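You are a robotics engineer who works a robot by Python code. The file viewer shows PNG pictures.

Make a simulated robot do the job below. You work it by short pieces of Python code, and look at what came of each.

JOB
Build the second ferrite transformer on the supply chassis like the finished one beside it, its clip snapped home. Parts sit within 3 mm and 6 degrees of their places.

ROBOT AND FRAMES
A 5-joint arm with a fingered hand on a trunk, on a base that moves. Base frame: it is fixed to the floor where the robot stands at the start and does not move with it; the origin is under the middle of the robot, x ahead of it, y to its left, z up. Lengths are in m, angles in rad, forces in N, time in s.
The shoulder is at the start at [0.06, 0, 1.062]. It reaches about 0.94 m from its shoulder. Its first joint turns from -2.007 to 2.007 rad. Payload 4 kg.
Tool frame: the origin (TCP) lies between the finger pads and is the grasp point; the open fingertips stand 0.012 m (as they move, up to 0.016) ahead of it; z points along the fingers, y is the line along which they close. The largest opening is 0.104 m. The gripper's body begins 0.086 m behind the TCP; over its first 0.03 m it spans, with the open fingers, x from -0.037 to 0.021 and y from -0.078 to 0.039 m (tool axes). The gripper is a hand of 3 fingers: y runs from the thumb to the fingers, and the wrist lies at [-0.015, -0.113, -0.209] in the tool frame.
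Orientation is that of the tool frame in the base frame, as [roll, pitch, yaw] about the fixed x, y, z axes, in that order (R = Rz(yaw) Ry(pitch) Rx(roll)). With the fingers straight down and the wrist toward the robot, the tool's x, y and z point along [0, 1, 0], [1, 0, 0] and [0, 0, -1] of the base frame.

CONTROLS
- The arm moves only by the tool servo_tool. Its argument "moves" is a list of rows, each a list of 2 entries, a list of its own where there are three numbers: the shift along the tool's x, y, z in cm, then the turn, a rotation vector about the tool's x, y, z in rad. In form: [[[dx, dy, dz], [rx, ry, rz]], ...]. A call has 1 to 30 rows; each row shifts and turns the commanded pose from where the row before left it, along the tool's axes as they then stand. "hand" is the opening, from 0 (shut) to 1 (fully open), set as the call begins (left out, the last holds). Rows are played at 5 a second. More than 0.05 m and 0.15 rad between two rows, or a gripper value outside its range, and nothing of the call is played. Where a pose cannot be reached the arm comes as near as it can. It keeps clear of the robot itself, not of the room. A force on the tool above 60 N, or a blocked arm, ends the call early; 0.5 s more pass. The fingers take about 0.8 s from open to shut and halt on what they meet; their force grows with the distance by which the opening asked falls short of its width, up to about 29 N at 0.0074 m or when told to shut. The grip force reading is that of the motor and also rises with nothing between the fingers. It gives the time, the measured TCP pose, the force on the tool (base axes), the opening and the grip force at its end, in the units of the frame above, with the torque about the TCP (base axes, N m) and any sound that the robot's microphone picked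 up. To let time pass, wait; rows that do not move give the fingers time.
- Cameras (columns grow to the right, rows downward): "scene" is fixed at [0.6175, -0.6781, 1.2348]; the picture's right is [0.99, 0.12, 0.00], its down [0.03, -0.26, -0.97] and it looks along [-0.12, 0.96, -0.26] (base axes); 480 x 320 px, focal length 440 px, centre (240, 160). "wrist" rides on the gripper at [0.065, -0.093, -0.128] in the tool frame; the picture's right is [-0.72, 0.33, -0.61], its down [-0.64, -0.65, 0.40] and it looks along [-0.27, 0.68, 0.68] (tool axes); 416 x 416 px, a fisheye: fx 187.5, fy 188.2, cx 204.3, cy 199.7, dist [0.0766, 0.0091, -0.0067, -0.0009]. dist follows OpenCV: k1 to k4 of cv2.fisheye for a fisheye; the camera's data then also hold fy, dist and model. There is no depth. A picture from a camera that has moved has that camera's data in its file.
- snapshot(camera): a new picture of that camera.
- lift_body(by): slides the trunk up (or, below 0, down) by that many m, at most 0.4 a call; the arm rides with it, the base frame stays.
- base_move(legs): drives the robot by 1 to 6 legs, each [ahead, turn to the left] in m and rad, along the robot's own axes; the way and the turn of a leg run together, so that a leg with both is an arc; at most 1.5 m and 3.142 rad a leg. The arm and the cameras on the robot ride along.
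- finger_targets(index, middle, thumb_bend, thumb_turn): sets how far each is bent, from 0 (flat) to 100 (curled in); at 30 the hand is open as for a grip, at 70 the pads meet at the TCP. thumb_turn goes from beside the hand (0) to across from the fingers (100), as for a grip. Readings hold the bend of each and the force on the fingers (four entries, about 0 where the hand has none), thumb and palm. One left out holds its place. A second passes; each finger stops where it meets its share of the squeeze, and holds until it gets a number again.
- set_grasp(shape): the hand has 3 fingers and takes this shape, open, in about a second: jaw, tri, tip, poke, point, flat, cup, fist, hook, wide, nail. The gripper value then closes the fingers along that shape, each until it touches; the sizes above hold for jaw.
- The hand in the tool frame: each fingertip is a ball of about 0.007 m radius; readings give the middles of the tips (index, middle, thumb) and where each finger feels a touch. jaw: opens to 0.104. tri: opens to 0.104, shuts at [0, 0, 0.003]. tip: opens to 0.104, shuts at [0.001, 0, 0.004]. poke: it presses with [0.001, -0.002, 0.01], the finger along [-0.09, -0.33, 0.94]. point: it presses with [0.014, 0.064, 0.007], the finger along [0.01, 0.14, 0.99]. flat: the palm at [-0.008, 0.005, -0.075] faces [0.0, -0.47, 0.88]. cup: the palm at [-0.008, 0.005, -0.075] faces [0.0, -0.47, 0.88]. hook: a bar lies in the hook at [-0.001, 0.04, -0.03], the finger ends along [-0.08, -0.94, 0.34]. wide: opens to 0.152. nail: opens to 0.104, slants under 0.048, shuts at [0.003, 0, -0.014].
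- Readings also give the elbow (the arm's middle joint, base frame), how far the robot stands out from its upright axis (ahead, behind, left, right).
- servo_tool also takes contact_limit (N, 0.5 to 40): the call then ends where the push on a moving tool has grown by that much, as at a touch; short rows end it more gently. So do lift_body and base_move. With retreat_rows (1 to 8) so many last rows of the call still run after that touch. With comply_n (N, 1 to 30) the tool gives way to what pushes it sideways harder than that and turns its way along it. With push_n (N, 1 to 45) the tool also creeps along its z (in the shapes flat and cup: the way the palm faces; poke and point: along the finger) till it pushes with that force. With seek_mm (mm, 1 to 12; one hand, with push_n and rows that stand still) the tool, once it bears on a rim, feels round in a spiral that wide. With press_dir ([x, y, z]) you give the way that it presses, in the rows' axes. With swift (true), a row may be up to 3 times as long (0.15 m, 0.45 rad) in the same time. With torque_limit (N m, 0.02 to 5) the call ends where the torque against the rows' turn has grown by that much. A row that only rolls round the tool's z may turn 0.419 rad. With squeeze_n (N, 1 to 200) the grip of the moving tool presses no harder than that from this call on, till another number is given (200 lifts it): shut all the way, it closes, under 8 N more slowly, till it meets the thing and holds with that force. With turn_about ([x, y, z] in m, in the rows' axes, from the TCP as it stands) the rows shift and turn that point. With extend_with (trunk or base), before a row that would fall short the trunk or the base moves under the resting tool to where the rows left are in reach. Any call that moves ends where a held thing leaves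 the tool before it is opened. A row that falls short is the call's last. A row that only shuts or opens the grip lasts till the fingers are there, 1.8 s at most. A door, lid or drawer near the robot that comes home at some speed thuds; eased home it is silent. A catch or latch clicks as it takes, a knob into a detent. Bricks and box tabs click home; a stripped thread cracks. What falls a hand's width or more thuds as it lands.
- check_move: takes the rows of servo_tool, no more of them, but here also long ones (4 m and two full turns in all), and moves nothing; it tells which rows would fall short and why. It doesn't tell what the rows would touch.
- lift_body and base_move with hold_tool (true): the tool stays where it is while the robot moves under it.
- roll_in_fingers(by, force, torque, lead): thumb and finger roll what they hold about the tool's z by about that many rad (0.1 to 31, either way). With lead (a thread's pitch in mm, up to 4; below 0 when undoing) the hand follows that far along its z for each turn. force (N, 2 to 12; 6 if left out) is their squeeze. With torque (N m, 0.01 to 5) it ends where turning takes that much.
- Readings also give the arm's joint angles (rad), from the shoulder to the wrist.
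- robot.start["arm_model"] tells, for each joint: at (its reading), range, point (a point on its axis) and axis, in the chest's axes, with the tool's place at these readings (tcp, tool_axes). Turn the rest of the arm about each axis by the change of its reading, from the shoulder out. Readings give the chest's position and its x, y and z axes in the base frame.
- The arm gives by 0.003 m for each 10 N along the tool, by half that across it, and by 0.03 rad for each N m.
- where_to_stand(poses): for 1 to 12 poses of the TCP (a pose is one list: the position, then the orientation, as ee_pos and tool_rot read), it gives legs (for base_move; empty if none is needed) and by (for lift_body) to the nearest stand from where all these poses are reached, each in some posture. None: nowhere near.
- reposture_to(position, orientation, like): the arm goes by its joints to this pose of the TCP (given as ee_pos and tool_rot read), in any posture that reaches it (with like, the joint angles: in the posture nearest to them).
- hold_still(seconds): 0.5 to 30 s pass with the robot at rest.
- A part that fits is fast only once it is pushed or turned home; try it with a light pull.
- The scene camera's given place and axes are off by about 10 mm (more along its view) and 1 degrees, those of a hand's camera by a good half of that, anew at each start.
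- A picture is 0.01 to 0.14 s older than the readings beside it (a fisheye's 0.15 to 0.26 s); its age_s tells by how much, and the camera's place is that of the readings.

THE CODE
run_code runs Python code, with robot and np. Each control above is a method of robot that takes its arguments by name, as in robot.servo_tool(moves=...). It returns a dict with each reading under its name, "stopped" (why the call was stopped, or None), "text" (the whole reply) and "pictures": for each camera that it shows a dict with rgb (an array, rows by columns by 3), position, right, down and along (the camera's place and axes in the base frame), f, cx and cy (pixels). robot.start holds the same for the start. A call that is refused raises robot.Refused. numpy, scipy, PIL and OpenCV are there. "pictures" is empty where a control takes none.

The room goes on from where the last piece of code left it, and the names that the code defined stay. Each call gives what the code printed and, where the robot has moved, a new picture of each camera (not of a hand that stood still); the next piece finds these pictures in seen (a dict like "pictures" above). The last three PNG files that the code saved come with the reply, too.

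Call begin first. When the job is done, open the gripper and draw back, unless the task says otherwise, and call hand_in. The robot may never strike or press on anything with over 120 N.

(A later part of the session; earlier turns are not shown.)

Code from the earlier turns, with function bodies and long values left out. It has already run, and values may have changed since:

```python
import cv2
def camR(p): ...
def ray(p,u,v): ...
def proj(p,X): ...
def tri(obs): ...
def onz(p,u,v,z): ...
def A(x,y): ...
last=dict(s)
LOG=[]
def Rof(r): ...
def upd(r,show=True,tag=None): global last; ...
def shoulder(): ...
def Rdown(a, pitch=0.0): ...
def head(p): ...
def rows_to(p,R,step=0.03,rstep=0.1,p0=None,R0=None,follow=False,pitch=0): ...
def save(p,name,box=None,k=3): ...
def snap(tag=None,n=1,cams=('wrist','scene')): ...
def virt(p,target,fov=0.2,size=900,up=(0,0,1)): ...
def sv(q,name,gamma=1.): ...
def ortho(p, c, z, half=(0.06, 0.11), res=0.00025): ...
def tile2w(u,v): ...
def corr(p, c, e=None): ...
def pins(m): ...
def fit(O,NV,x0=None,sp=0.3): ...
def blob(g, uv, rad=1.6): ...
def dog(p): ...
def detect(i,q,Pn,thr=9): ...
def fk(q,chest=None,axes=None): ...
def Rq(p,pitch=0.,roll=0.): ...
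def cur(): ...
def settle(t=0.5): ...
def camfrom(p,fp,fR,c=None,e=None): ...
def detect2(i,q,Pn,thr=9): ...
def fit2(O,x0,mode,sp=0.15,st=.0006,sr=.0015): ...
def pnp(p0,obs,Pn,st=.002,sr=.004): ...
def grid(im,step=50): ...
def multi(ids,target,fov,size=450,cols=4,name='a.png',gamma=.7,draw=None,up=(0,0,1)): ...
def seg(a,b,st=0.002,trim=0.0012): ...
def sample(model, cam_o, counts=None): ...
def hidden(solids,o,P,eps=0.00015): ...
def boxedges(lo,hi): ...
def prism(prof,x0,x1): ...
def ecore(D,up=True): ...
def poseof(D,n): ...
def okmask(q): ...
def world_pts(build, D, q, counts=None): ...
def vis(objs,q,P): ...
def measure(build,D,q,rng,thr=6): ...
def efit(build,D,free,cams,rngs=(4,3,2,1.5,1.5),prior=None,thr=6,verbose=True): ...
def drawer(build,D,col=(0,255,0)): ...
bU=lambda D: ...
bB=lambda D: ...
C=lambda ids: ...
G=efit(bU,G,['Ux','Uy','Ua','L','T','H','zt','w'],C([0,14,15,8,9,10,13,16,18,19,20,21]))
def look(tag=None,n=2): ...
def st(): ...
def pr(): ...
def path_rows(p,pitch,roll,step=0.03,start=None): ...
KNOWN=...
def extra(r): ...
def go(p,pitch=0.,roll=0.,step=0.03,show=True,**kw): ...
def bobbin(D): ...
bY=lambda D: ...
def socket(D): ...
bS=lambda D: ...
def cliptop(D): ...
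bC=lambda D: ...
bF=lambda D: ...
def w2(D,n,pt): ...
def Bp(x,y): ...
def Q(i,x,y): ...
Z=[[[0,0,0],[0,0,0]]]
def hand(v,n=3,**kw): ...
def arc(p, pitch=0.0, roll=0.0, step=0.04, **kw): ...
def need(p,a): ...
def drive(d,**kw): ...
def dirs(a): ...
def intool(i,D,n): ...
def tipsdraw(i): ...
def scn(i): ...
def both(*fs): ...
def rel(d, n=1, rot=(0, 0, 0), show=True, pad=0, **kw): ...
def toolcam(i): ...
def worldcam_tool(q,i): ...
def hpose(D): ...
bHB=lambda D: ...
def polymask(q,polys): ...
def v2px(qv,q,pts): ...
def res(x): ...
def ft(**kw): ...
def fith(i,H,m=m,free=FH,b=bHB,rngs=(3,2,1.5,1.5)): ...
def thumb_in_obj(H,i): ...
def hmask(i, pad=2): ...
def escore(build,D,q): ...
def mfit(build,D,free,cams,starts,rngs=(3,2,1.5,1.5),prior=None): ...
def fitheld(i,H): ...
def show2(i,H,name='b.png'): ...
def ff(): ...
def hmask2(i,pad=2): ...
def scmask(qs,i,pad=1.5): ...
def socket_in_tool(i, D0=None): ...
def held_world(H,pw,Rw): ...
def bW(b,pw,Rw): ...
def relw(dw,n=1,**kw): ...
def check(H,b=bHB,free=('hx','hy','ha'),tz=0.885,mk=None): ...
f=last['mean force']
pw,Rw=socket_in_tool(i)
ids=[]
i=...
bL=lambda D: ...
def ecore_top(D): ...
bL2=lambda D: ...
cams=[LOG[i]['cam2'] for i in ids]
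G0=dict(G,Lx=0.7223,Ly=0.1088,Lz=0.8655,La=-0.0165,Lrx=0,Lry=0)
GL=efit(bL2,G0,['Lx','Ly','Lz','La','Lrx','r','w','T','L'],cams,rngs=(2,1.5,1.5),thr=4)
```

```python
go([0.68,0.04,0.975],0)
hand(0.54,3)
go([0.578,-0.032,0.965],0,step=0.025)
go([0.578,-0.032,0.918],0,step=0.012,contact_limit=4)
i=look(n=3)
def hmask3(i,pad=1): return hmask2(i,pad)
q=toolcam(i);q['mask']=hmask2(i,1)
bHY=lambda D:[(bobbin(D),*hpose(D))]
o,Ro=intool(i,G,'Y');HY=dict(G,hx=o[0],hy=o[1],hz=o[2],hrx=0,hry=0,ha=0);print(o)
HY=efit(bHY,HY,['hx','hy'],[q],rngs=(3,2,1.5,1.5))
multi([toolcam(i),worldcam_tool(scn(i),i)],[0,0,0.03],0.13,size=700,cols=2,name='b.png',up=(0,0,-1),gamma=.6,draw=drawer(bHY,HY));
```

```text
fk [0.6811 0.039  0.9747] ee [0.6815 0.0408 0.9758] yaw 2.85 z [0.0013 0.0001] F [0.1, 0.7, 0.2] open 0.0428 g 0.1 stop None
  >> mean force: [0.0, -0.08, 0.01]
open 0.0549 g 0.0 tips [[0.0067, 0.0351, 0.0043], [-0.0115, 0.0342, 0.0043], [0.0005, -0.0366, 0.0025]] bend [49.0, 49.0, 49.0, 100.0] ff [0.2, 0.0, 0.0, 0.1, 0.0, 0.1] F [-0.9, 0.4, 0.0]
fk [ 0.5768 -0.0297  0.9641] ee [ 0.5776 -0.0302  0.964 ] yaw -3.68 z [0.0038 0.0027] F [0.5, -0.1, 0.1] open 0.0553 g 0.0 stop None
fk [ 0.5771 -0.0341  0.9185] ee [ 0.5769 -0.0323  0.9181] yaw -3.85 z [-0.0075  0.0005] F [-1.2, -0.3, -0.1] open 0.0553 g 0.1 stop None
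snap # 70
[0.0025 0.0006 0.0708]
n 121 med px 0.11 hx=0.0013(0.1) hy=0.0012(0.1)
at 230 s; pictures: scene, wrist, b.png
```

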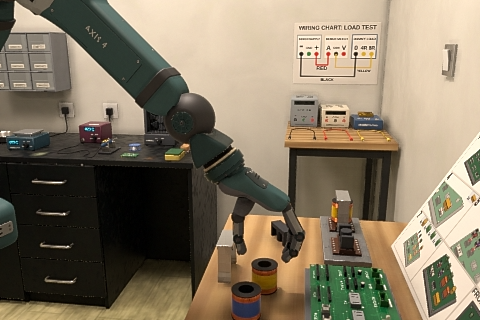

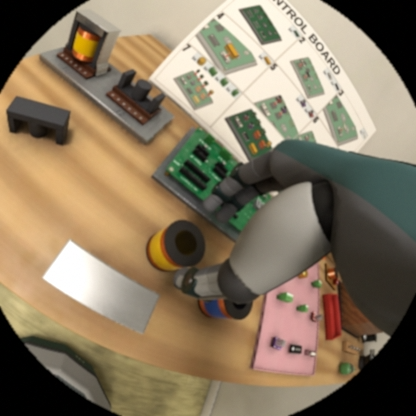

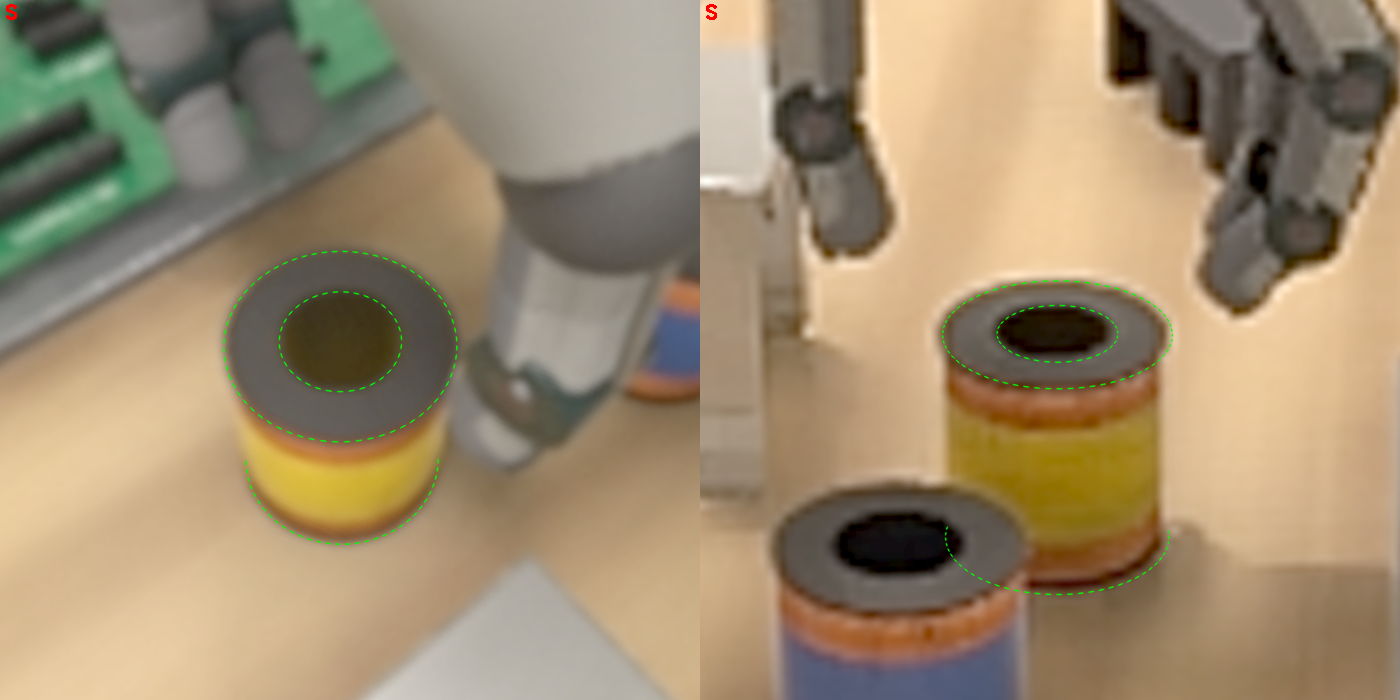

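```python
rel([0.0015,0.0004,0.0365],6,rot=(-0.005,0,0),contact_limit=3.5)
i=look(n=2);q=toolcam(i);q['mask']=hmask2(i,1)
HY=efit(bHY,dict(HY,hx=0,hy=0.0007,hz=0.034),['hx','hy','hz'],[q],rngs=(3,2,1.5,1.5))
hand(0.31,n=6,squeeze_n=14);settle(1);ff()
i=look(n=2);q=toolcam(i);q['mask']=hmask2(i,1)
HY=efit(bHY,HY,['hx','hy'],[q],rngs=(3,2,1.5,1.5))
multi([toolcam(i),worldcam_tool(scn(i),i)],[0,0,0.01],0.11,size=700,cols=2,name='b.png',up=(0,0,-1),gamma=.6,draw=drawer(bHY,HY));
```

```text
fk [ 0.5779 -0.0317  0.8812] ee [ 0.5791 -0.0316  0.8814] yaw -3.72 z [-0.0004  0.0012] F [-0.2, -0.8, -1.1] open 0.0553 g 0.0 stop None
snap # 71
n 83 med px 0.18 hx=-0.0005(0.2) hy=0.0004(0.3) hz=0.0351(0.6)
  >> mean force: [0.05, -0.03, 0.12]
  >> touch: [[0.0063, 0.0196, 0.0036], [-0.0084, 0.0179, 0.0023], [0.0, -0.0211, 0.0027]]
open 0.0356 g 12.4 tips [[0.0075, 0.0253, 0.0044], [-0.0107, 0.0223, 0.0036], [-0.0002, -0.0261, 0.0034]] bend [56.0, 58.0, 56.0, 100.0] ff [9.0, 3.1, 0.0, 0.1, 12.1, 0.1] F [0.1, 0.1, -0.6]
  open 0.0356 g 13.2 tips [[0.0075, 0.0253, 0.0044], [-0.0107, 0.0223, 0.0036], [-0.0002, -0.0261, 0.0034]] ff [8.9, 3.0, 0.0, 0.1, 12.2, 0.0] touch [[0.0058, 0.0201, 0.004], [-0.0097, 0.0181, 0.0036], [0.0, -0.0205, 0.0026]] F [0.02, 0.07, 0.24]
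snap # 72
n 62 med px 0.18 hx=-0.0005(0.1) hy=0.0010(0.1)
at 236 s; pictures: scene, wrist, b.png
```

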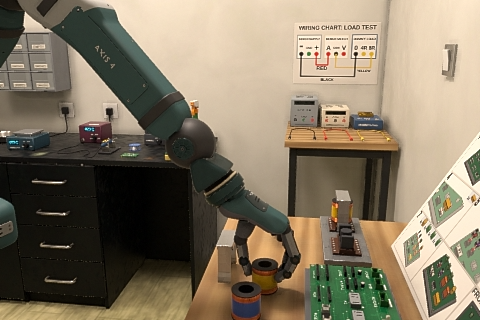

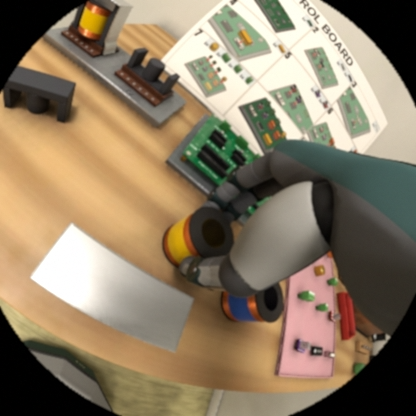

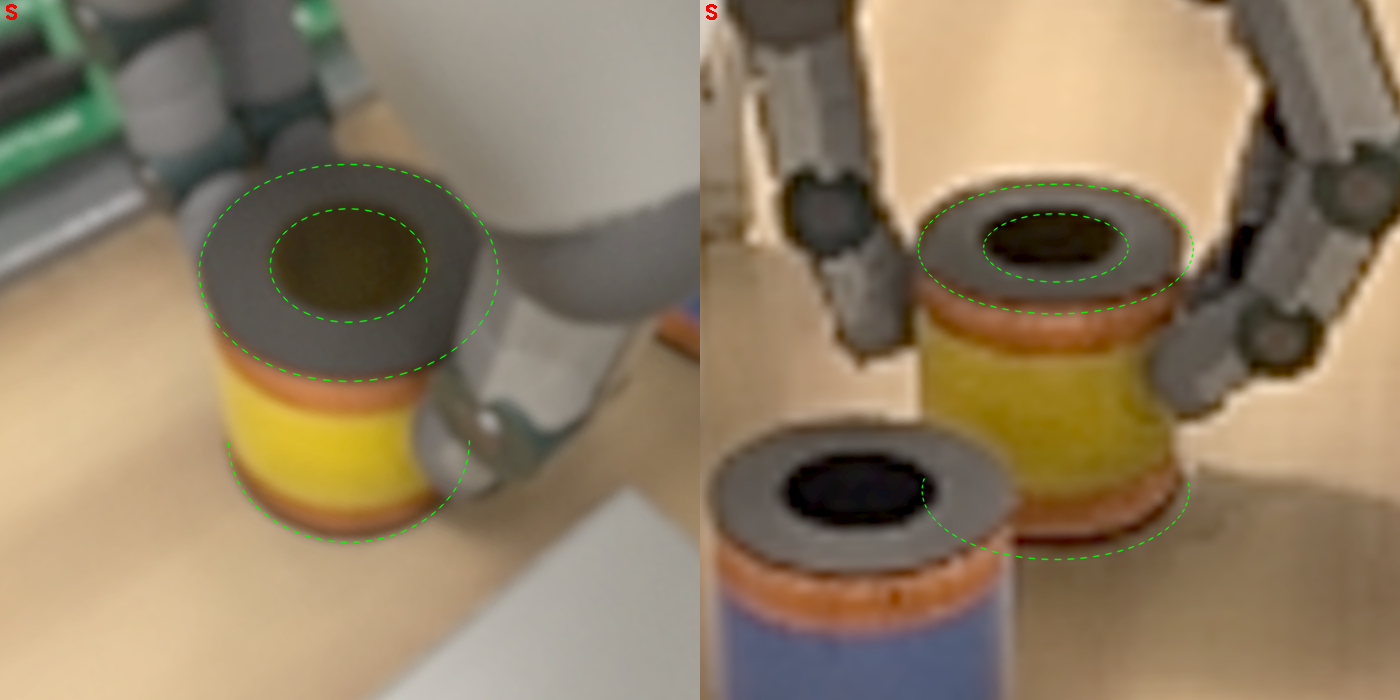

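```python
q=toolcam(i);q['mask']=hmask2(i,1)
HY=efit(bHY,dict(HY,hz=0.0332),['hx','hy'],[q],rngs=(2,1.5,1.5))
HY2=efit(bHY,dict(HY,hz=0.0332),['hx','hy','Rb','ri','hb'],[q],rngs=(2,1.5,1.5))
p,R=cur();go([p[0],p[1],0.91],step=0.01);ff()
go([p[0]+0.005,p[1],0.965],step=0.02);
go([0.7223,0.1088,0.96],step=0.025);ff()
go([0.7223,0.1088,0.938],step=0.008,contact_limit=3)
HY1,c,e=check(HY,bHY,('hx','hy'),tz=0.905)
```

```text
n 60 med px 0.13 hx=0.0001(0.1) hy=0.0001(0.1)
n 64 med px 0.05 hx=-0.0004(0.3) hy=0.0004(0.2) Rb=0.0217(0.3) ri=0.0109(0.4) hb=0.0426(0.2)
  >> touch: [[0.0066, 0.0202, 0.0046], [-0.0092, 0.0179, 0.0029], [-0.0002, -0.0205, 0.003]]
fk [ 0.5781 -0.0318  0.9106] ee [ 0.5783 -0.0302  0.9106] yaw -3.72 z [0.0008 0.0012] F [-0.6, -0.8, -1.0] open 0.035 g 11.4 stop None
  open 0.035 g 11.4 tips [[0.0075, 0.0253, 0.0044], [-0.0107, 0.0223, 0.0036], [-0.0002, -0.0261, 0.0034]] ff [8.4, 2.5, 0.0, 0.0, 11.3, 0.1] touch [[0.0066, 0.0202, 0.0046], [-0.0092, 0.0179, 0.0029], [-0.0002, -0.0205, 0.003]] F None
  >> touch: [[0.006, 0.02, 0.0044], [-0.0083, 0.0192, 0.0027], [0.0014, -0.0216, 0.0034]]
fk [ 0.5833 -0.0338  0.9646] ee [ 0.5846 -0.0325  0.9665] yaw -3.19 z [ 0.0008 -0.0072] F [0.0, -0.2, -1.2] open 0.0352 g 11.9 stop None
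  >> touch: [[0.0062, 0.0196, 0.0042], [-0.0084, 0.0185, 0.0036], [0.0005, -0.021, 0.0029]]
fk [0.7232 0.1104 0.9612] ee [0.7242 0.1122 0.9623] yaw 7.78 z [-0.0022  0.0059] F [-1.3, 0.2, -2.4] open 0.0352 g 11.2 stop None
  open 0.0352 g 11.2 tips [[0.0057, 0.0248, 0.0034], [-0.0107, 0.0223, 0.0036], [-0.0002, -0.0261, 0.0034]] ff [7.4, 2.6, 0.1, 0.0, 9.7, 0.0] touch [[0.0062, 0.0196, 0.0042], [-0.0084, 0.0185, 0.0036], [0.0005, -0.021, 0.0029]] F None
  >> touch: [[0.0058, 0.0202, 0.0043], [-0.0072, 0.0199, 0.0028], [0.0016, -0.0215, 0.0026]]
fk [0.7227 0.1077 0.938 ] ee [0.7235 0.1086 0.9368] yaw 8.20 z [ 0.0006 -0.0016] F [0.2, 0.5, -1.1] open 0.0352 g 11.7 stop None
snap # 73
  open 0.0356 g 11.8 tips [[0.0057, 0.0248, 0.0034], [-0.0107, 0.0223, 0.0036], [-0.0002, -0.0261, 0.0034]] ff [8.1, 3.0, 0.1, 0.1, 10.7, 0.0] touch [[0.0051, 0.02, 0.0039], [-0.0086, 0.0182, 0.0035], [0.0014, -0.0212, 0.0033]] F [-0.44, 0.02, -1.55]
pins 12 [0, 1, 2, 3, 4, 5, 12, 13, 14, 15, 16, 17] corr [ 0.3 -0.3 -2.   0.7  0.1 -0.6]
n 56 med px 0.30 hx=-0.0001(0.1) hy=0.0011(0.1)
tool [0.7227 0.1088 0.936 ] held [0.7239 0.1089 0.9028] [-0.0011 -0.0004  0.1445] error mm [1.6 0.1] yaw err 0.161
at 242 s; pictures: scene, wrist, a.png
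```

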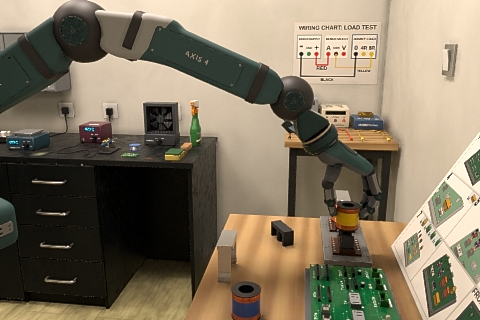

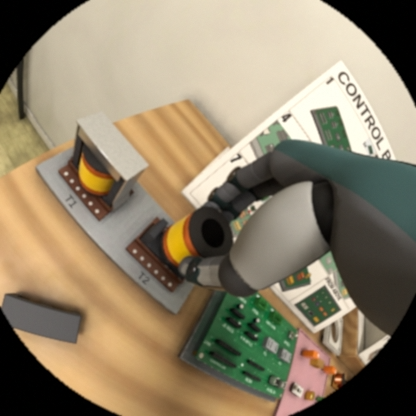

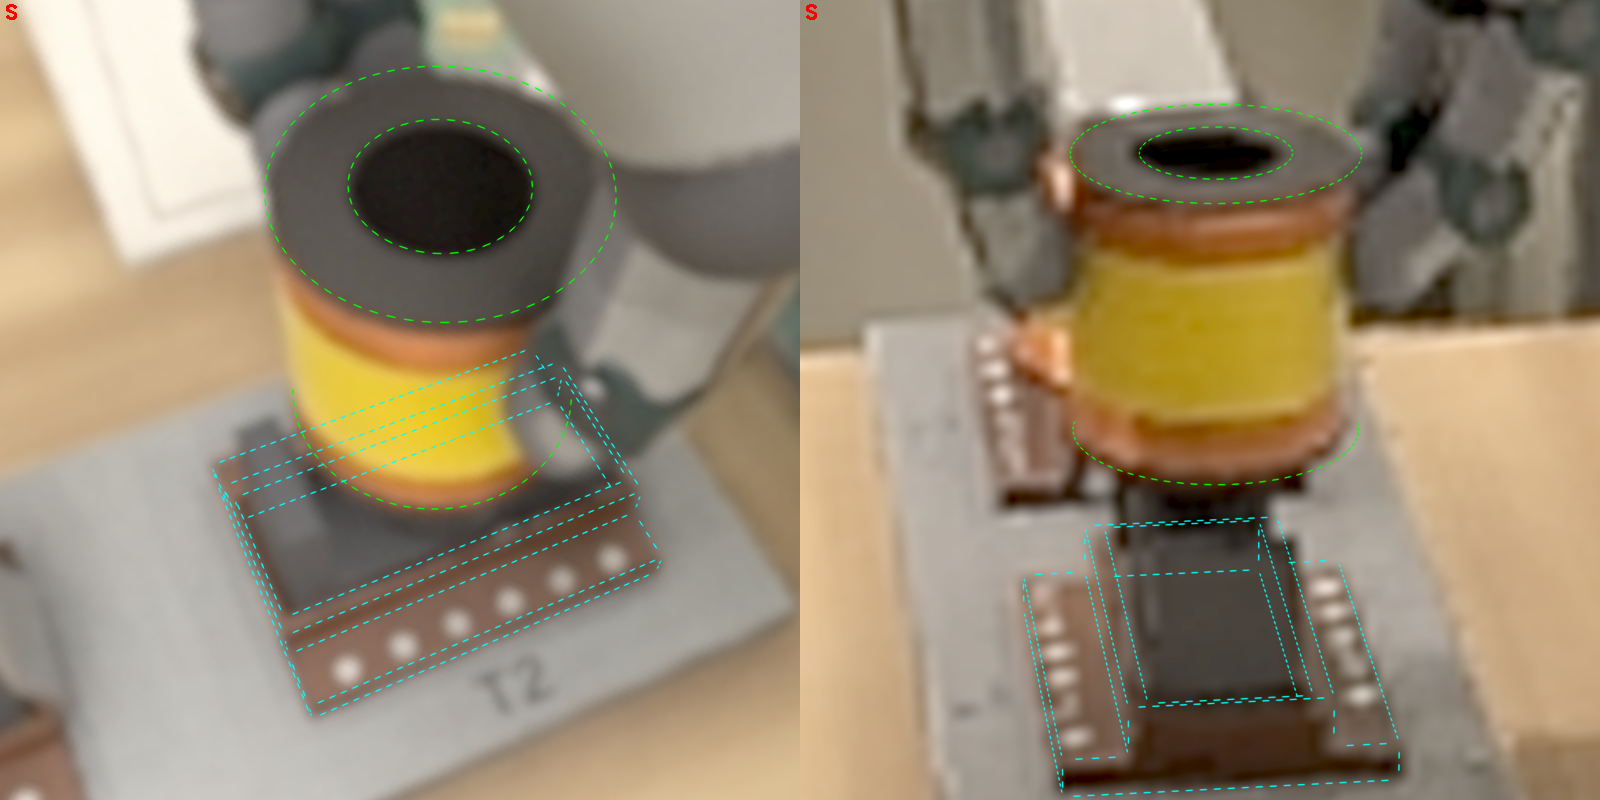

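```python
i=len(LOG)-1;q=toolcam(i);q['mask']=hmask2(i,1)
HY=dict(HY,hb=0.0427,Rb=0.0214,ri=0.011,hx=0,hy=0.0003);G.update(hb=0.0427,Rb=0.0214,ri=0.011)
HY=efit(bHY,HY,['hx','hy'],[q],rngs=(1.5,1.5,1.5))
c,e=held_world(HY,LOG[i]['vp'],LOG[i]['vR']);print(c)
dd=np.array([0.7222,0.1087])-c[:2];print(dd)
relw([dd[0],dd[1],-0.004],2,pad=1)
HY1,c,e=check(HY,bHY,('hx','hy'),tz=0.905)
```

```text
n 65 med px 0.26 hx=-0.0002(0.1) hy=0.0010(0.2)
[0.7238 0.1088 0.9028]
[-0.0016 -0.0001]
  >> touch: [[0.0059, 0.0199, 0.0044], [-0.0083, 0.0181, 0.0032], [0.0005, -0.0205, 0.0025]]
fk [0.7192 0.1087 0.9333] ee [0.7196 0.1088 0.9329] yaw 8.31 z [-0.0003 -0.0018] F [0.5, 0.3, -2.7] open 0.0356 g 13.5 stop None
snap # 74
  open 0.0356 g 13.5 tips [[0.0069, 0.0256, 0.0038], [-0.0107, 0.0223, 0.0036], [-0.0002, -0.0261, 0.0034]] ff [8.9, 3.3, 0.0, 0.0, 12.3, 0.0] touch [[0.0058, 0.0202, 0.0036], [-0.0088, 0.0183, 0.0023], [0.001, -0.021, 0.0028]] F [0.1, 0.2, -1.58]
pins 10 [0, 1, 2, 3, 12, 13, 14, 15, 16, 17] corr [ 0.5 -0.4 -1.6  0.8 -0.  -0.7]
n 68 med px 0.27 hx=-0.0001(0.1) hy=0.0011(0.2)
tool [0.72   0.1084 0.9323] held [0.7211 0.1083 0.8991] [-0.0009  0.0005  0.1444] error mm [-1.2 -0.5] yaw err 0.1609
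at 243 s; pictures: scene, wrist, a.png
```

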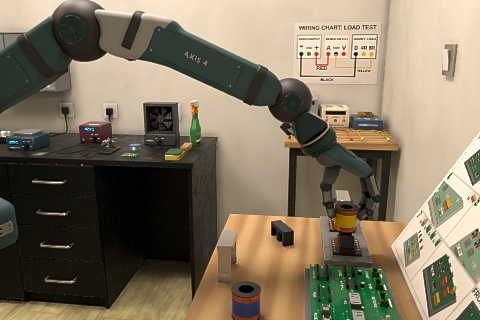

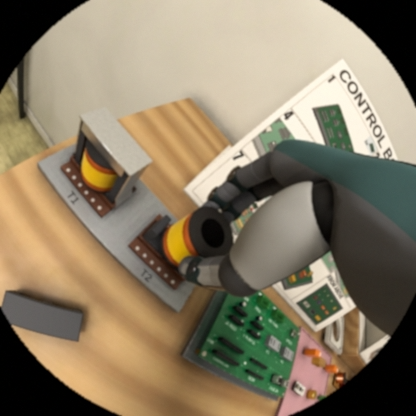

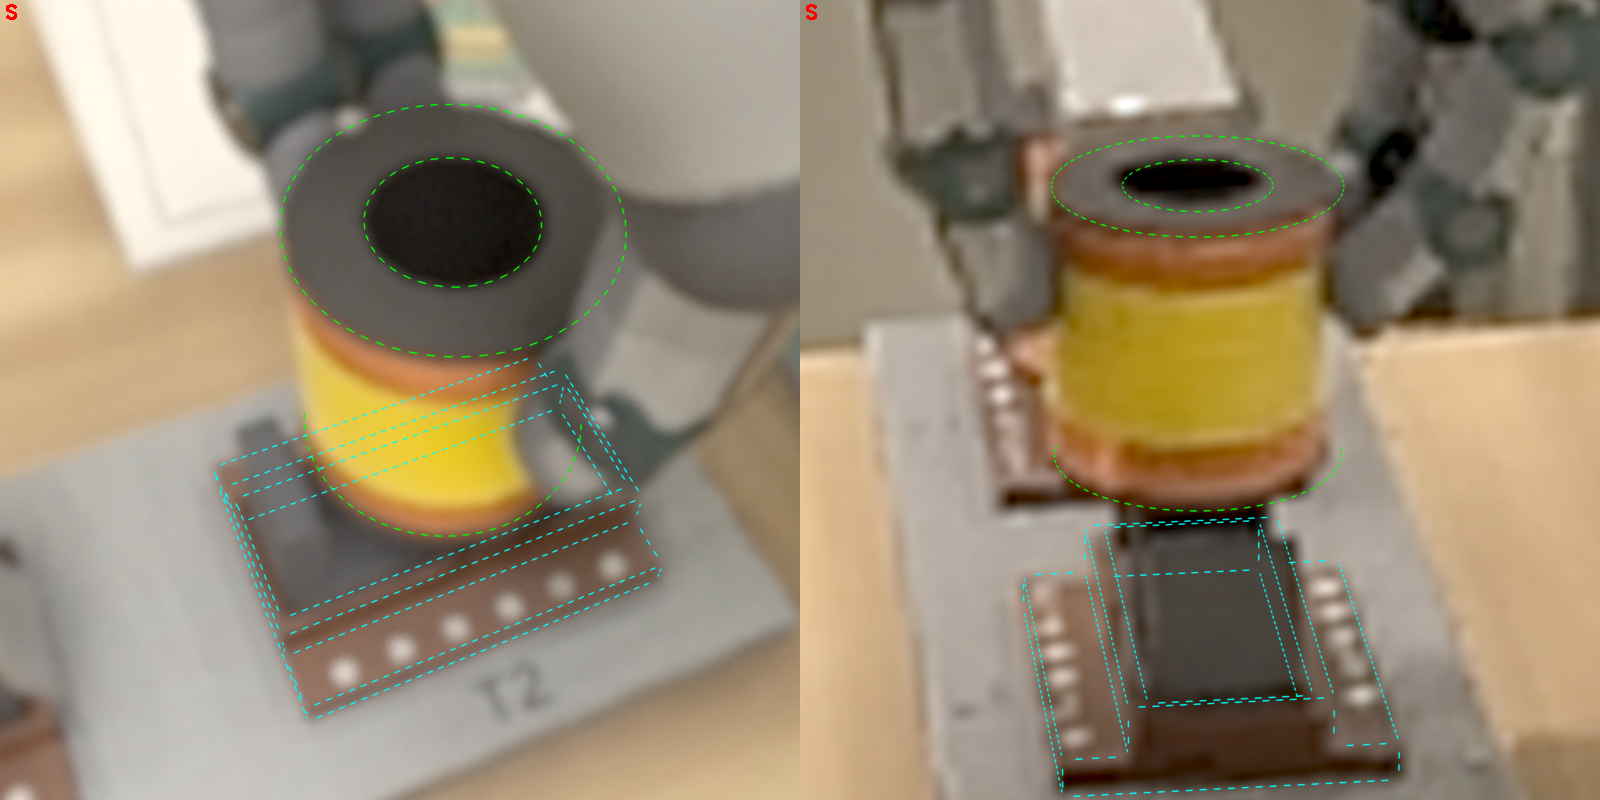

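```python
relw([0.0012,0.0003,-0.001],1,pad=1)
HY1,c,e=check(HY,bHY,('hx','hy'),tz=0.905)
```

```text
>> touch: [[0.0059, 0.0201, 0.0038], [-0.0092, 0.0187, 0.0036], [0.0013, -0.0209, 0.0027]]
fk [0.721  0.1089 0.9332] ee [0.7212 0.1075 0.9333] yaw 8.31 z [ 0.0005 -0.0016] F [-0.8, -0.2, -1.3] open 0.0356 g 12.9 stop None
snap # 75
  open 0.0356 g 13.6 tips [[0.0069, 0.0256, 0.0038], [-0.0107, 0.0223, 0.0036], [-0.0002, -0.0261, 0.0034]] ff [9.0, 3.3, 0.0, 0.1, 12.3, 0.0] touch [[0.0056, 0.0201, 0.0045], [-0.0088, 0.0181, 0.0038], [0.0009, -0.0205, 0.0034]] F [0.04, -0.12, -1.65]
pins 12 [0, 1, 2, 3, 4, 5, 12, 13, 14, 15, 16, 17] corr [ 0.2 -0.6 -1.9  1.3  0.1 -0.4]
n 67 med px 0.25 hx=-0.0002(0.1) hy=0.0011(0.2)
tool [0.7213 0.1084 0.9315] held [0.7224 0.1084 0.8983] [-0.0005 -0.0015  0.1447] error mm [ 0.1 -0.4] yaw err 0.1612
at 244 s; pictures: scene, wrist, a.png
```

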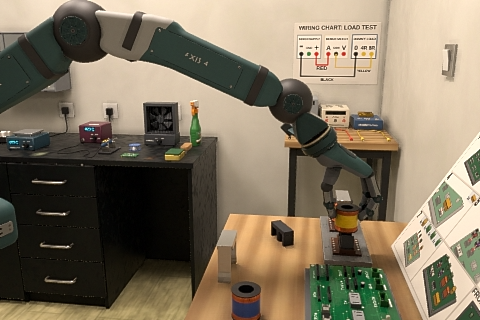

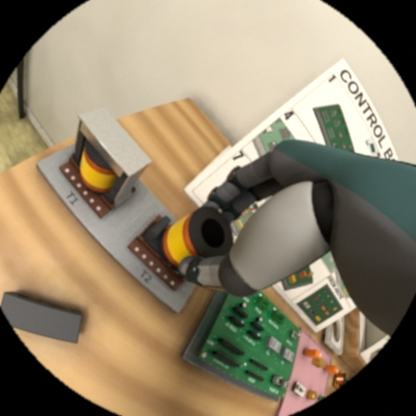

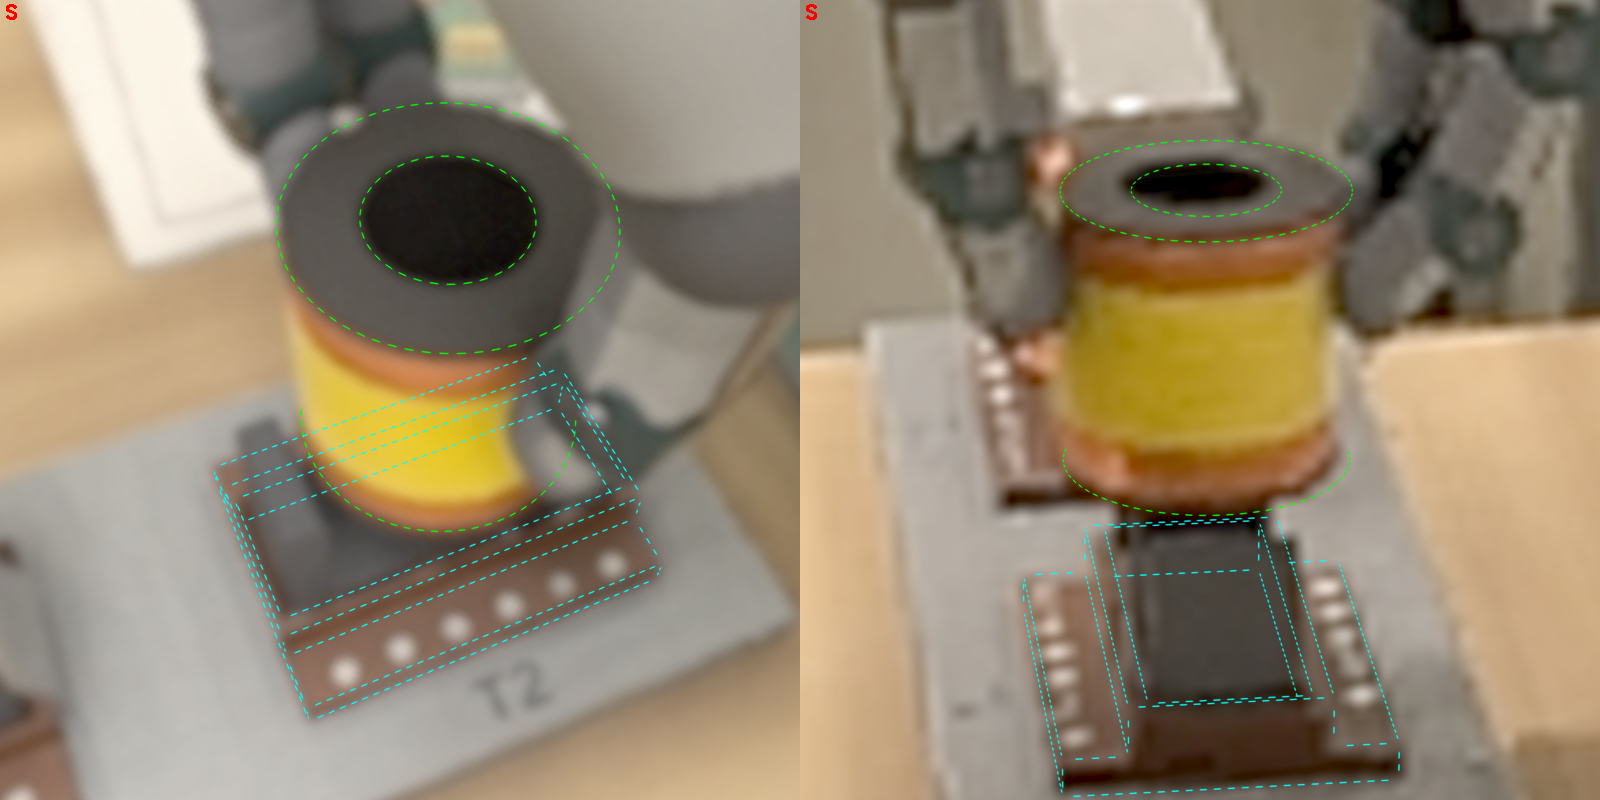

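```python
def sink(total,step=0.0015,flim=2.5,f0=None,lat=0.0):
    if f0 is None: f0=np.array(last['mean force'])
    done=0
    while done<total-1e-6:
        s_=min(step,total-done);p,R=cur()
        r=upd(robot.servo_tool(moves=[[(R.T@np.array([0,0,-s_])*100).tolist(),[0,0,0]]]+Z*3),False);done+=s_
        df=np.array(r['mean force'])-f0
        print('%.1f'%(done*1000),cur()[0],'dF',df.round(1),'M',r['moment'],r['stopped'] or '',[l for l in r['text'].split('\n') if not l.startswith(KNOWN+('mean force','touch'))] or '')
        if np.linalg.norm(df)>flim or r['stopped']: break
    return df
relw([0.0003,0.0003,0],1,pad=3)
F0Y=np.array([0,0,-1.55])
df=sink(0.009,f0=F0Y)
```

```text
>> mean force: [-0.4, 0.3, -1.36]
  >> touch: [[0.0062, 0.0205, 0.0038], [-0.0084, 0.0185, 0.0031], [0.0021, -0.021, 0.0022]]
fk [0.7211 0.1075 0.9319] ee [0.7219 0.108  0.9322] yaw 8.20 z [-0.0004 -0.0018] F [0.2, -0.4, -0.5] open 0.0356 g 12.4 stop None
1.5 [0.7223 0.1092 0.9313] dF [-0.2  0.2 -0.3] M [0.03, -0.05, -0.01]  
3.0 [0.7211 0.109  0.9287] dF [-0.1 -0.2 -0.6] M [-0.03, 0.02, 0.01]  
4.5 [0.722  0.1091 0.9281] dF [ 0.2 -0.3 -0.2] M [0.0, 0.0, -0.01]  
6.0 [0.7223 0.1091 0.9262] dF [-0.2  0.2 -0.1] M [0.01, -0.02, 0.03]  
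7.5 [0.7227 0.1092 0.9256] dF [-0.4 -0.2  0. ] M [0.01, 0.02, -0.02]  
9.0 [0.7232 0.1092 0.9246] dF [-0.1  0.1  0. ] M [0.0, -0.03, 0.01]
at 251 s; pictures: scene, wrist
```

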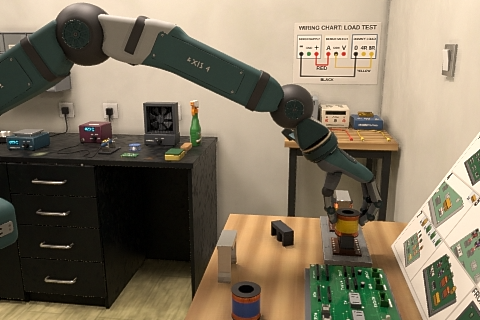

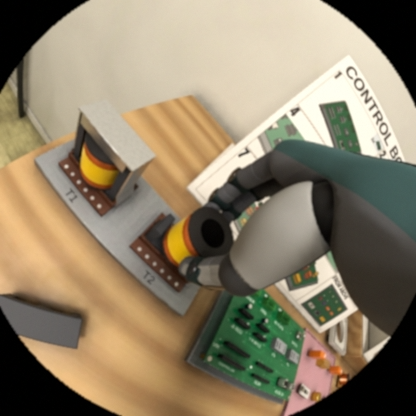

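```python
relw([-0.0006,0,-0.001],1,pad=3)
df=sink(0.019,step=0.002,f0=F0Y,flim=3)
```

```text
>> mean force: [-0.09, -0.04, -1.48]
  >> touch: [[0.0067, 0.0203, 0.0033], [-0.0092, 0.0174, 0.0027], [-0.0001, -0.021, 0.0029]]
fk [0.7217 0.109  0.9226] ee [0.722  0.1095 0.9219] yaw 8.31 z [-0.0004 -0.0018] F [-0.4, 0.6, -0.8] open 0.0348 g 10.0 stop None
2.0 [0.7223 0.1091 0.9215] dF [-0.1  0.1 -0.2] M [-0.03, 0.02, 0.01]  
4.0 [0.7215 0.109  0.9191] dF [-0.2  0.2 -0.2] M [-0.01, 0.01, 0.03]  
6.0 [0.7207 0.1089 0.9158] dF [ 0.6  0.  -0.1] M [0.01, -0.03, 0.01]  
8.0 [0.7211 0.109  0.9146] dF [-0.4  0.  -0.2] M [-0.03, 0.02, -0.02]  
10.0 [0.7209 0.109  0.9119] dF [-0.2  0.2 -0.2] M [0.0, 0.0, 0.01]  
12.0 [0.722  0.1091 0.911 ] dF [0.1 0.1 0. ] M [0.02, -0.01, 0.01]  
14.0 [0.7214 0.109  0.9094] dF [ 0.5 -0.2 -0.4] M [-0.01, 0.0, -0.01]  
16.0 [0.7213 0.109  0.9073] dF [ 0.4 -0.1  1.5] M [0.0, 0.04, 0.01]  
18.0 [0.7211 0.1089 0.9061] dF [ 0.  -0.3  4.4] M [0.05, -0.01, 0.06]
at 261 s; pictures: scene, wrist
```

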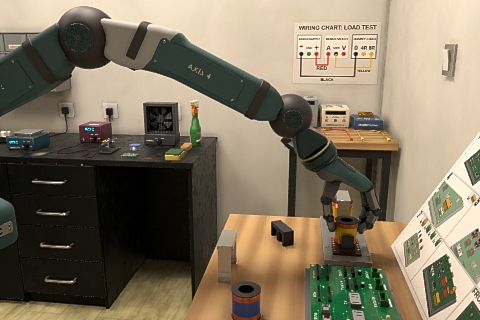

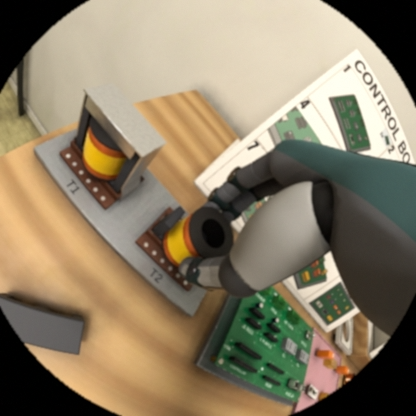

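```python
relw([0,0,0.001],1)
hand(0.44,3);hand(0.55,3)
rel([0,0,-0.05],4,contact_limit=4)
go([0.70,0.06,0.97],0);i=look(n=3);socket_in_tool(i);ia=i
go([0.715,0.05,0.96],0.35);i=look(n=3);socket_in_tool(i);ib=i
GY2=efit(lambda D:[(bobbin(D),*poseof(D,'Y'))],dict(G,Yx=0.7223,Yy=0.1088,Yz=0.874),['Yx','Yy','Yz'],[LOG[j]['cam2'] for j in(ia,ib)],rngs=(2,1.5,1.5))
multi([LOG[ia]['cam2'],LOG[ib]['cam2'],scn(ib)],[0.7223,0.15,0.89],0.19,size=600,cols=3,name='a.png',gamma=.7)
go([0.62,0.15,0.99],0)
d,rr=need([G['Ux'],G['Uy']],G['Ua']);print(d,rr)
```

```text
>> touch: [[0.005, 0.0194, 0.0036], [-0.0087, 0.0184, 0.0024], [0.0008, -0.0209, 0.0029]]
fk [0.7217 0.1089 0.908 ] ee [0.7215 0.1086 0.9071] yaw 8.31 z [ 0.0038 -0.0011] F [1.1, 0.4, 2.5] open 0.0354 g 12.7 stop None
  >> mean force: [0.01, 0.05, 0.44]
open 0.0456 g 0.0 tips [[0.006, 0.0302, 0.0035], [-0.0115, 0.0302, 0.0037], [0.0001, -0.0314, 0.0027]] bend [53.0, 53.0, 53.0, 100.0] ff [0.0, 0.1, 0.0, 0.1, 0.0, 0.1] F [-0.4, 0.4, 0.9]
  >> mean force: [0.07, -0.13, -0.14]
open 0.0558 g 0.1 tips [[0.0048, 0.0361, 0.0037], [-0.0106, 0.0351, 0.0041], [0.0004, -0.0378, 0.0036]] bend [48.0, 48.0, 48.0, 100.0] ff [0.0, 0.1, 0.0, 0.0, 0.1, 0.0] F [0.1, -0.6, 0.1]
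fk [0.7204 0.1089 0.9546] ee [0.7215 0.1097 0.9547] yaw 8.27 z [-0.0003 -0.0012] F [-0.8, 0.1, -0.6] open 0.0558 g 0.1 stop None
fk [0.7001 0.0612 0.9693] ee [0.7006 0.0623 0.9696] yaw 4.57 z [0.0046 0.0003] F [1.0, 0.7, -0.5] open 0.0558 g 0.1 stop None
snap # 76
pins 12 [0, 1, 2, 3, 4, 5, 12, 13, 14, 15, 16, 17] corr [ 0.5 -0.3 -0.4  0.4 -0.2 -1.1]
fk [0.7157 0.0493 0.9615] ee [0.7163 0.0502 0.9612] yaw 3.63 z [0.3447 0.0202] F [0.5, 0.0, 0.1] open 0.0558 g 0.1 stop None
snap # 77
pins 8 [0, 1, 2, 3, 4, 5, 12, 13] corr [ 0.4  0.8 -0.4 -0.2 -0.   1. ]
n 231 med px 0.16 Yx=0.7216(0.2) Yy=0.1093(0.1) Yz=0.8743(0.2)
fk [0.6215 0.1513 0.9914] ee [0.6209 0.1517 0.9909] yaw 13.25 z [-0.0011 -0.0015] F [-0.5, 0.4, 0.1] open 0.0558 g 0.1 stop None
-0.21540341088181497 0.7583383803040751
at 272 s; pictures: scene, wrist, a.png
```

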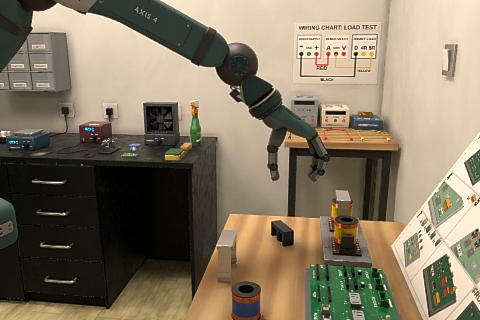

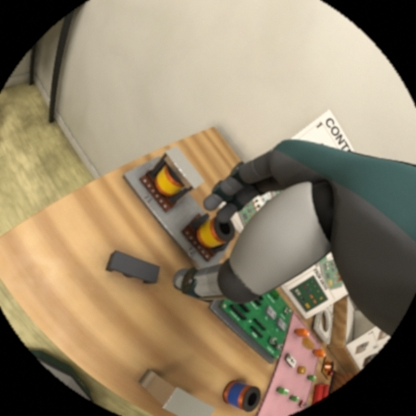

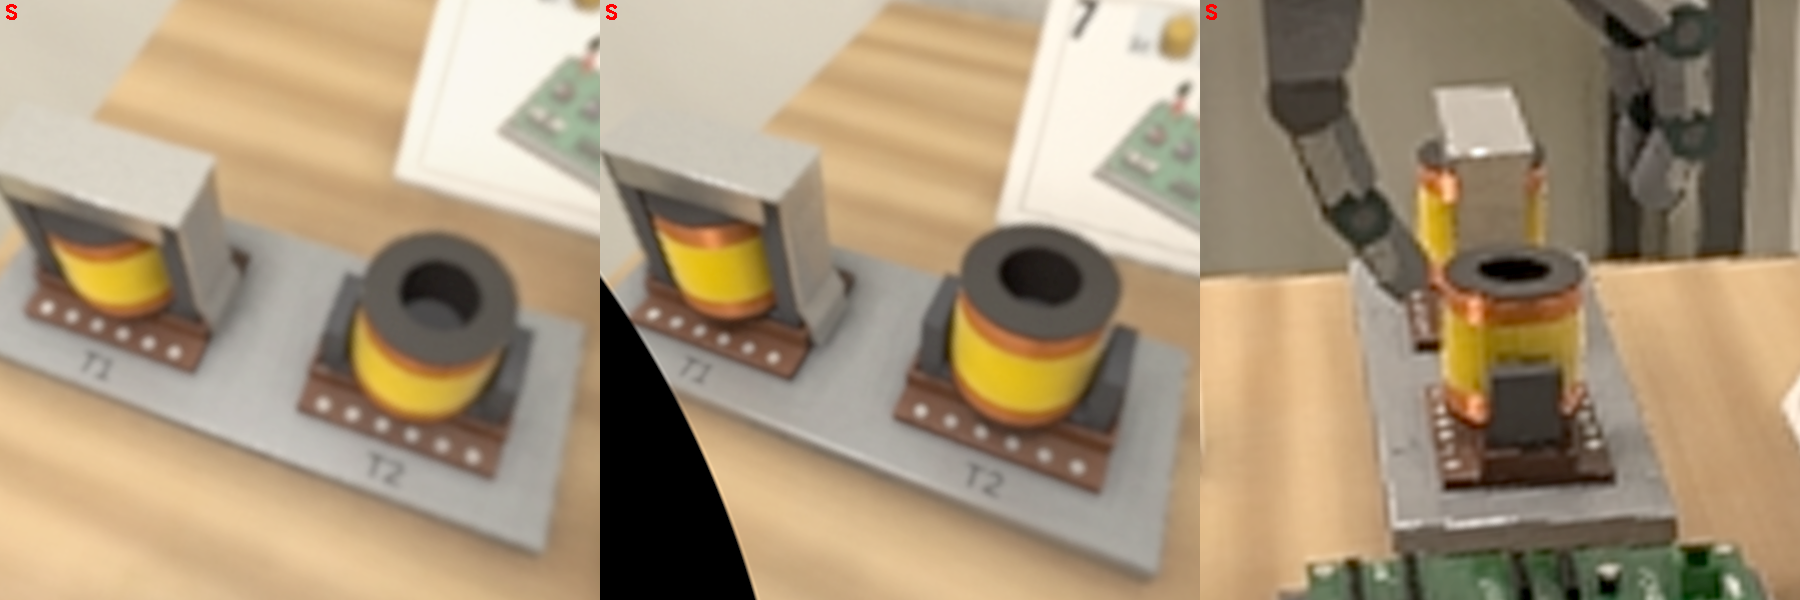

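```python
drive(d)
hand(0.42,3)
Uc=np.array([G['Ux'],G['Uy'],0]);print(np.degrees(head(Uc)),np.degrees(G['Ua']))
go([Uc[0],Uc[1],0.96],step=0.03)
go([Uc[0],Uc[1],0.905],step=0.012,contact_limit=4)
i=look(n=3)
bHU=lambda D:[(ecore(D,False),*hpose(D))]
o,Ro=intool(i,G,'U');print(o,Ro)
HU=dict(G,H=0.031,hx=o[0],hy=o[1],hz=o[2],hrx=0,hry=0,ha=0)
q=toolcam(i);q['mask']=hmask2(i,1)
HU=efit(bHU,HU,['hx','hy','ha'],[q],rngs=(3,2,1.5,1.5))
multi([toolcam(i),worldcam_tool(scn(i),i)],[0,0,0.03],0.12,size=700,cols=2,name='b.png',up=(0,0,-1),gamma=.6,draw=drawer(bHU,HU));
```

```text
chest [-0.0759, -0.2792, 1.0619] heading 74.6865895523897 [-0.0757, -0.2808, 1.304] None
fk [ 0.564  -0.0608  0.9906] ee [ 0.5635 -0.0612  0.9901] yaw 13.18 z [-0.003  -0.0015] F [-0.4, -0.6, 0.2] open 0.0558 g 0.0 stop None
  >> mean force: [0.13, 0.07, 0.04]
open 0.0447 g 0.0 tips [[0.006, 0.0282, 0.0035], [-0.0108, 0.0287, 0.0036], [0.0, -0.0306, 0.0023]] bend [53.0, 53.0, 52.0, 100.0] ff [0.0, 0.1, 0.0, 0.0, 0.0, 0.0] F [0.0, 0.8, 0.4]
28.504554978551955 28.334558395396954
fk [0.6022 0.1543 0.9588] ee [0.6024 0.1557 0.9603] yaw 28.26 z [-0.0029  0.0006] F [-0.1, -0.1, 0.2] open 0.0447 g 0.0 stop None
fk [0.6003 0.1558 0.907 ] ee [0.6013 0.1548 0.9066] yaw 28.57 z [0.0031 0.0018] F [0.0, -0.3, -0.5] open 0.0447 g 0.1 stop None
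snap # 78
[-0.0013 -0.0011  0.0588] [[-0.0041  1.      0.0001]
 [ 1.      0.0041  0.0036]
 [ 0.0036  0.0001 -1.    ]]
n 105 med px 0.08 hx=-0.0012(0.1) hy=0.0011(0.1) ha=0.0026(4.6)
at 281 s; pictures: scene, wrist, b.png
```

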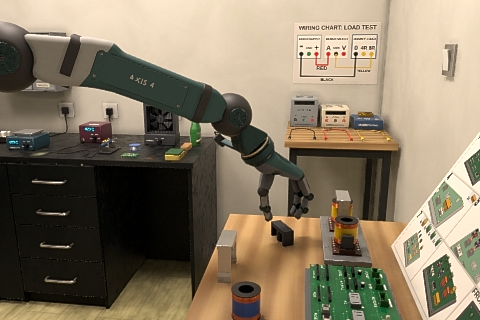

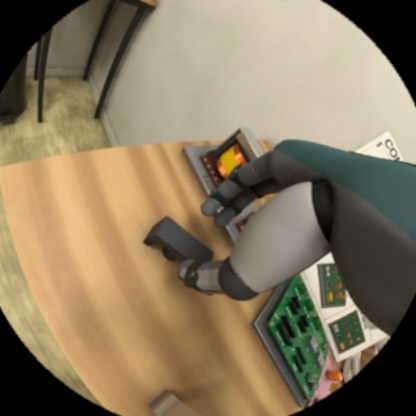

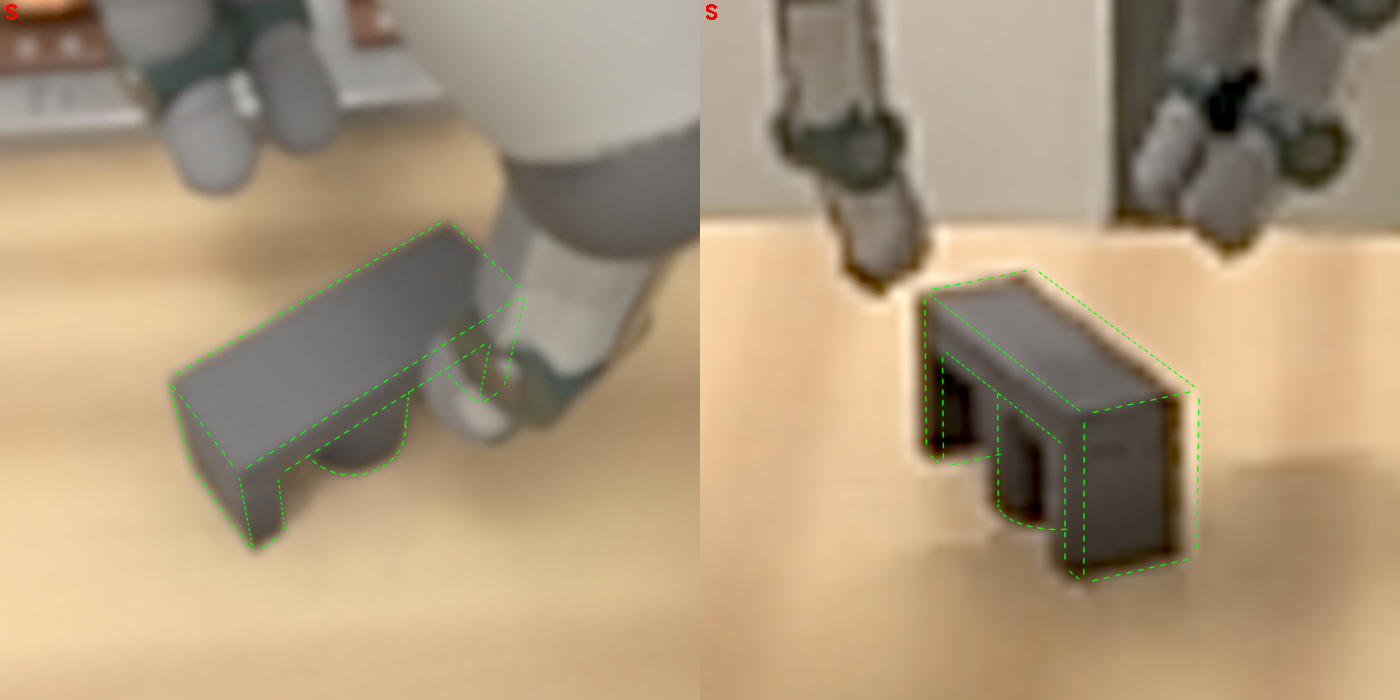

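```python
HU2=efit(bHU,dict(HU,T=0.0219,L=0.0595),['hx','hy','hz','ha'],[q],rngs=(2,1.5,1.5))
rel([-0.0003,0.0003,0.0255],5,contact_limit=3.5)
i=look(n=3);q=toolcam(i);q['mask']=hmask2(i,1)
HU=efit(bHU,dict(HU2,hz=HU2['hz']-0.0255,hx=0,hy=0),['hx','hy','hz','ha'],[q],rngs=(3,2,1.5,1.5))
def tipsdraw_t(i):
    L=LOG[i]
    def f(im,q):
        for t in L['r']['fingertips']:
            X=np.array(t);a=(X-q['position']);a/=np.linalg.norm(a);u=np.cross(a,[0,0,1]);u/=np.linalg.norm(u);v=np.cross(a,u)
            pts=proj(q,X+0.007*np.array([np.cos(t)*u+np.sin(t)*v for t in np.linspace(0,6.28,30)]));cv2.polylines(im,[pts.round().astype(np.int32)],True,(0,128,255),1)
    return f
multi([toolcam(i),worldcam_tool(scn(i),i)],[0,0,0.01],0.11,size=800,cols=2,name='b.png',up=(0,0,-1),gamma=.6,draw=both(drawer(bHU,HU),tipsdraw_t(i)));st()
```

```text
n 108 med px 0.07 hx=-0.0013(0.1) hy=0.0018(0.4) hz=0.0601(0.6) ha=0.0026(4.5)
fk [0.6014 0.1568 0.8817] ee [0.6009 0.1567 0.8813] yaw 28.57 z [0.003  0.0017] F [0.0, 0.0, -0.3] open 0.0447 g 0.0 stop None
snap # 79
n 91 med px 0.06 hx=-0.0011(0.1) hy=0.0015(0.4) hz=0.0337(0.6) ha=0.0076(6.1)
fk [0.6013 0.1567 0.8817] ee [0.601  0.1568 0.8817] yaw 28.57 z [0.0031 0.0018] F [0.3, -0.2, 0.5] open 0.0447 g 0.1 stop None
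at 283 s; pictures: scene, wrist, b.png
```

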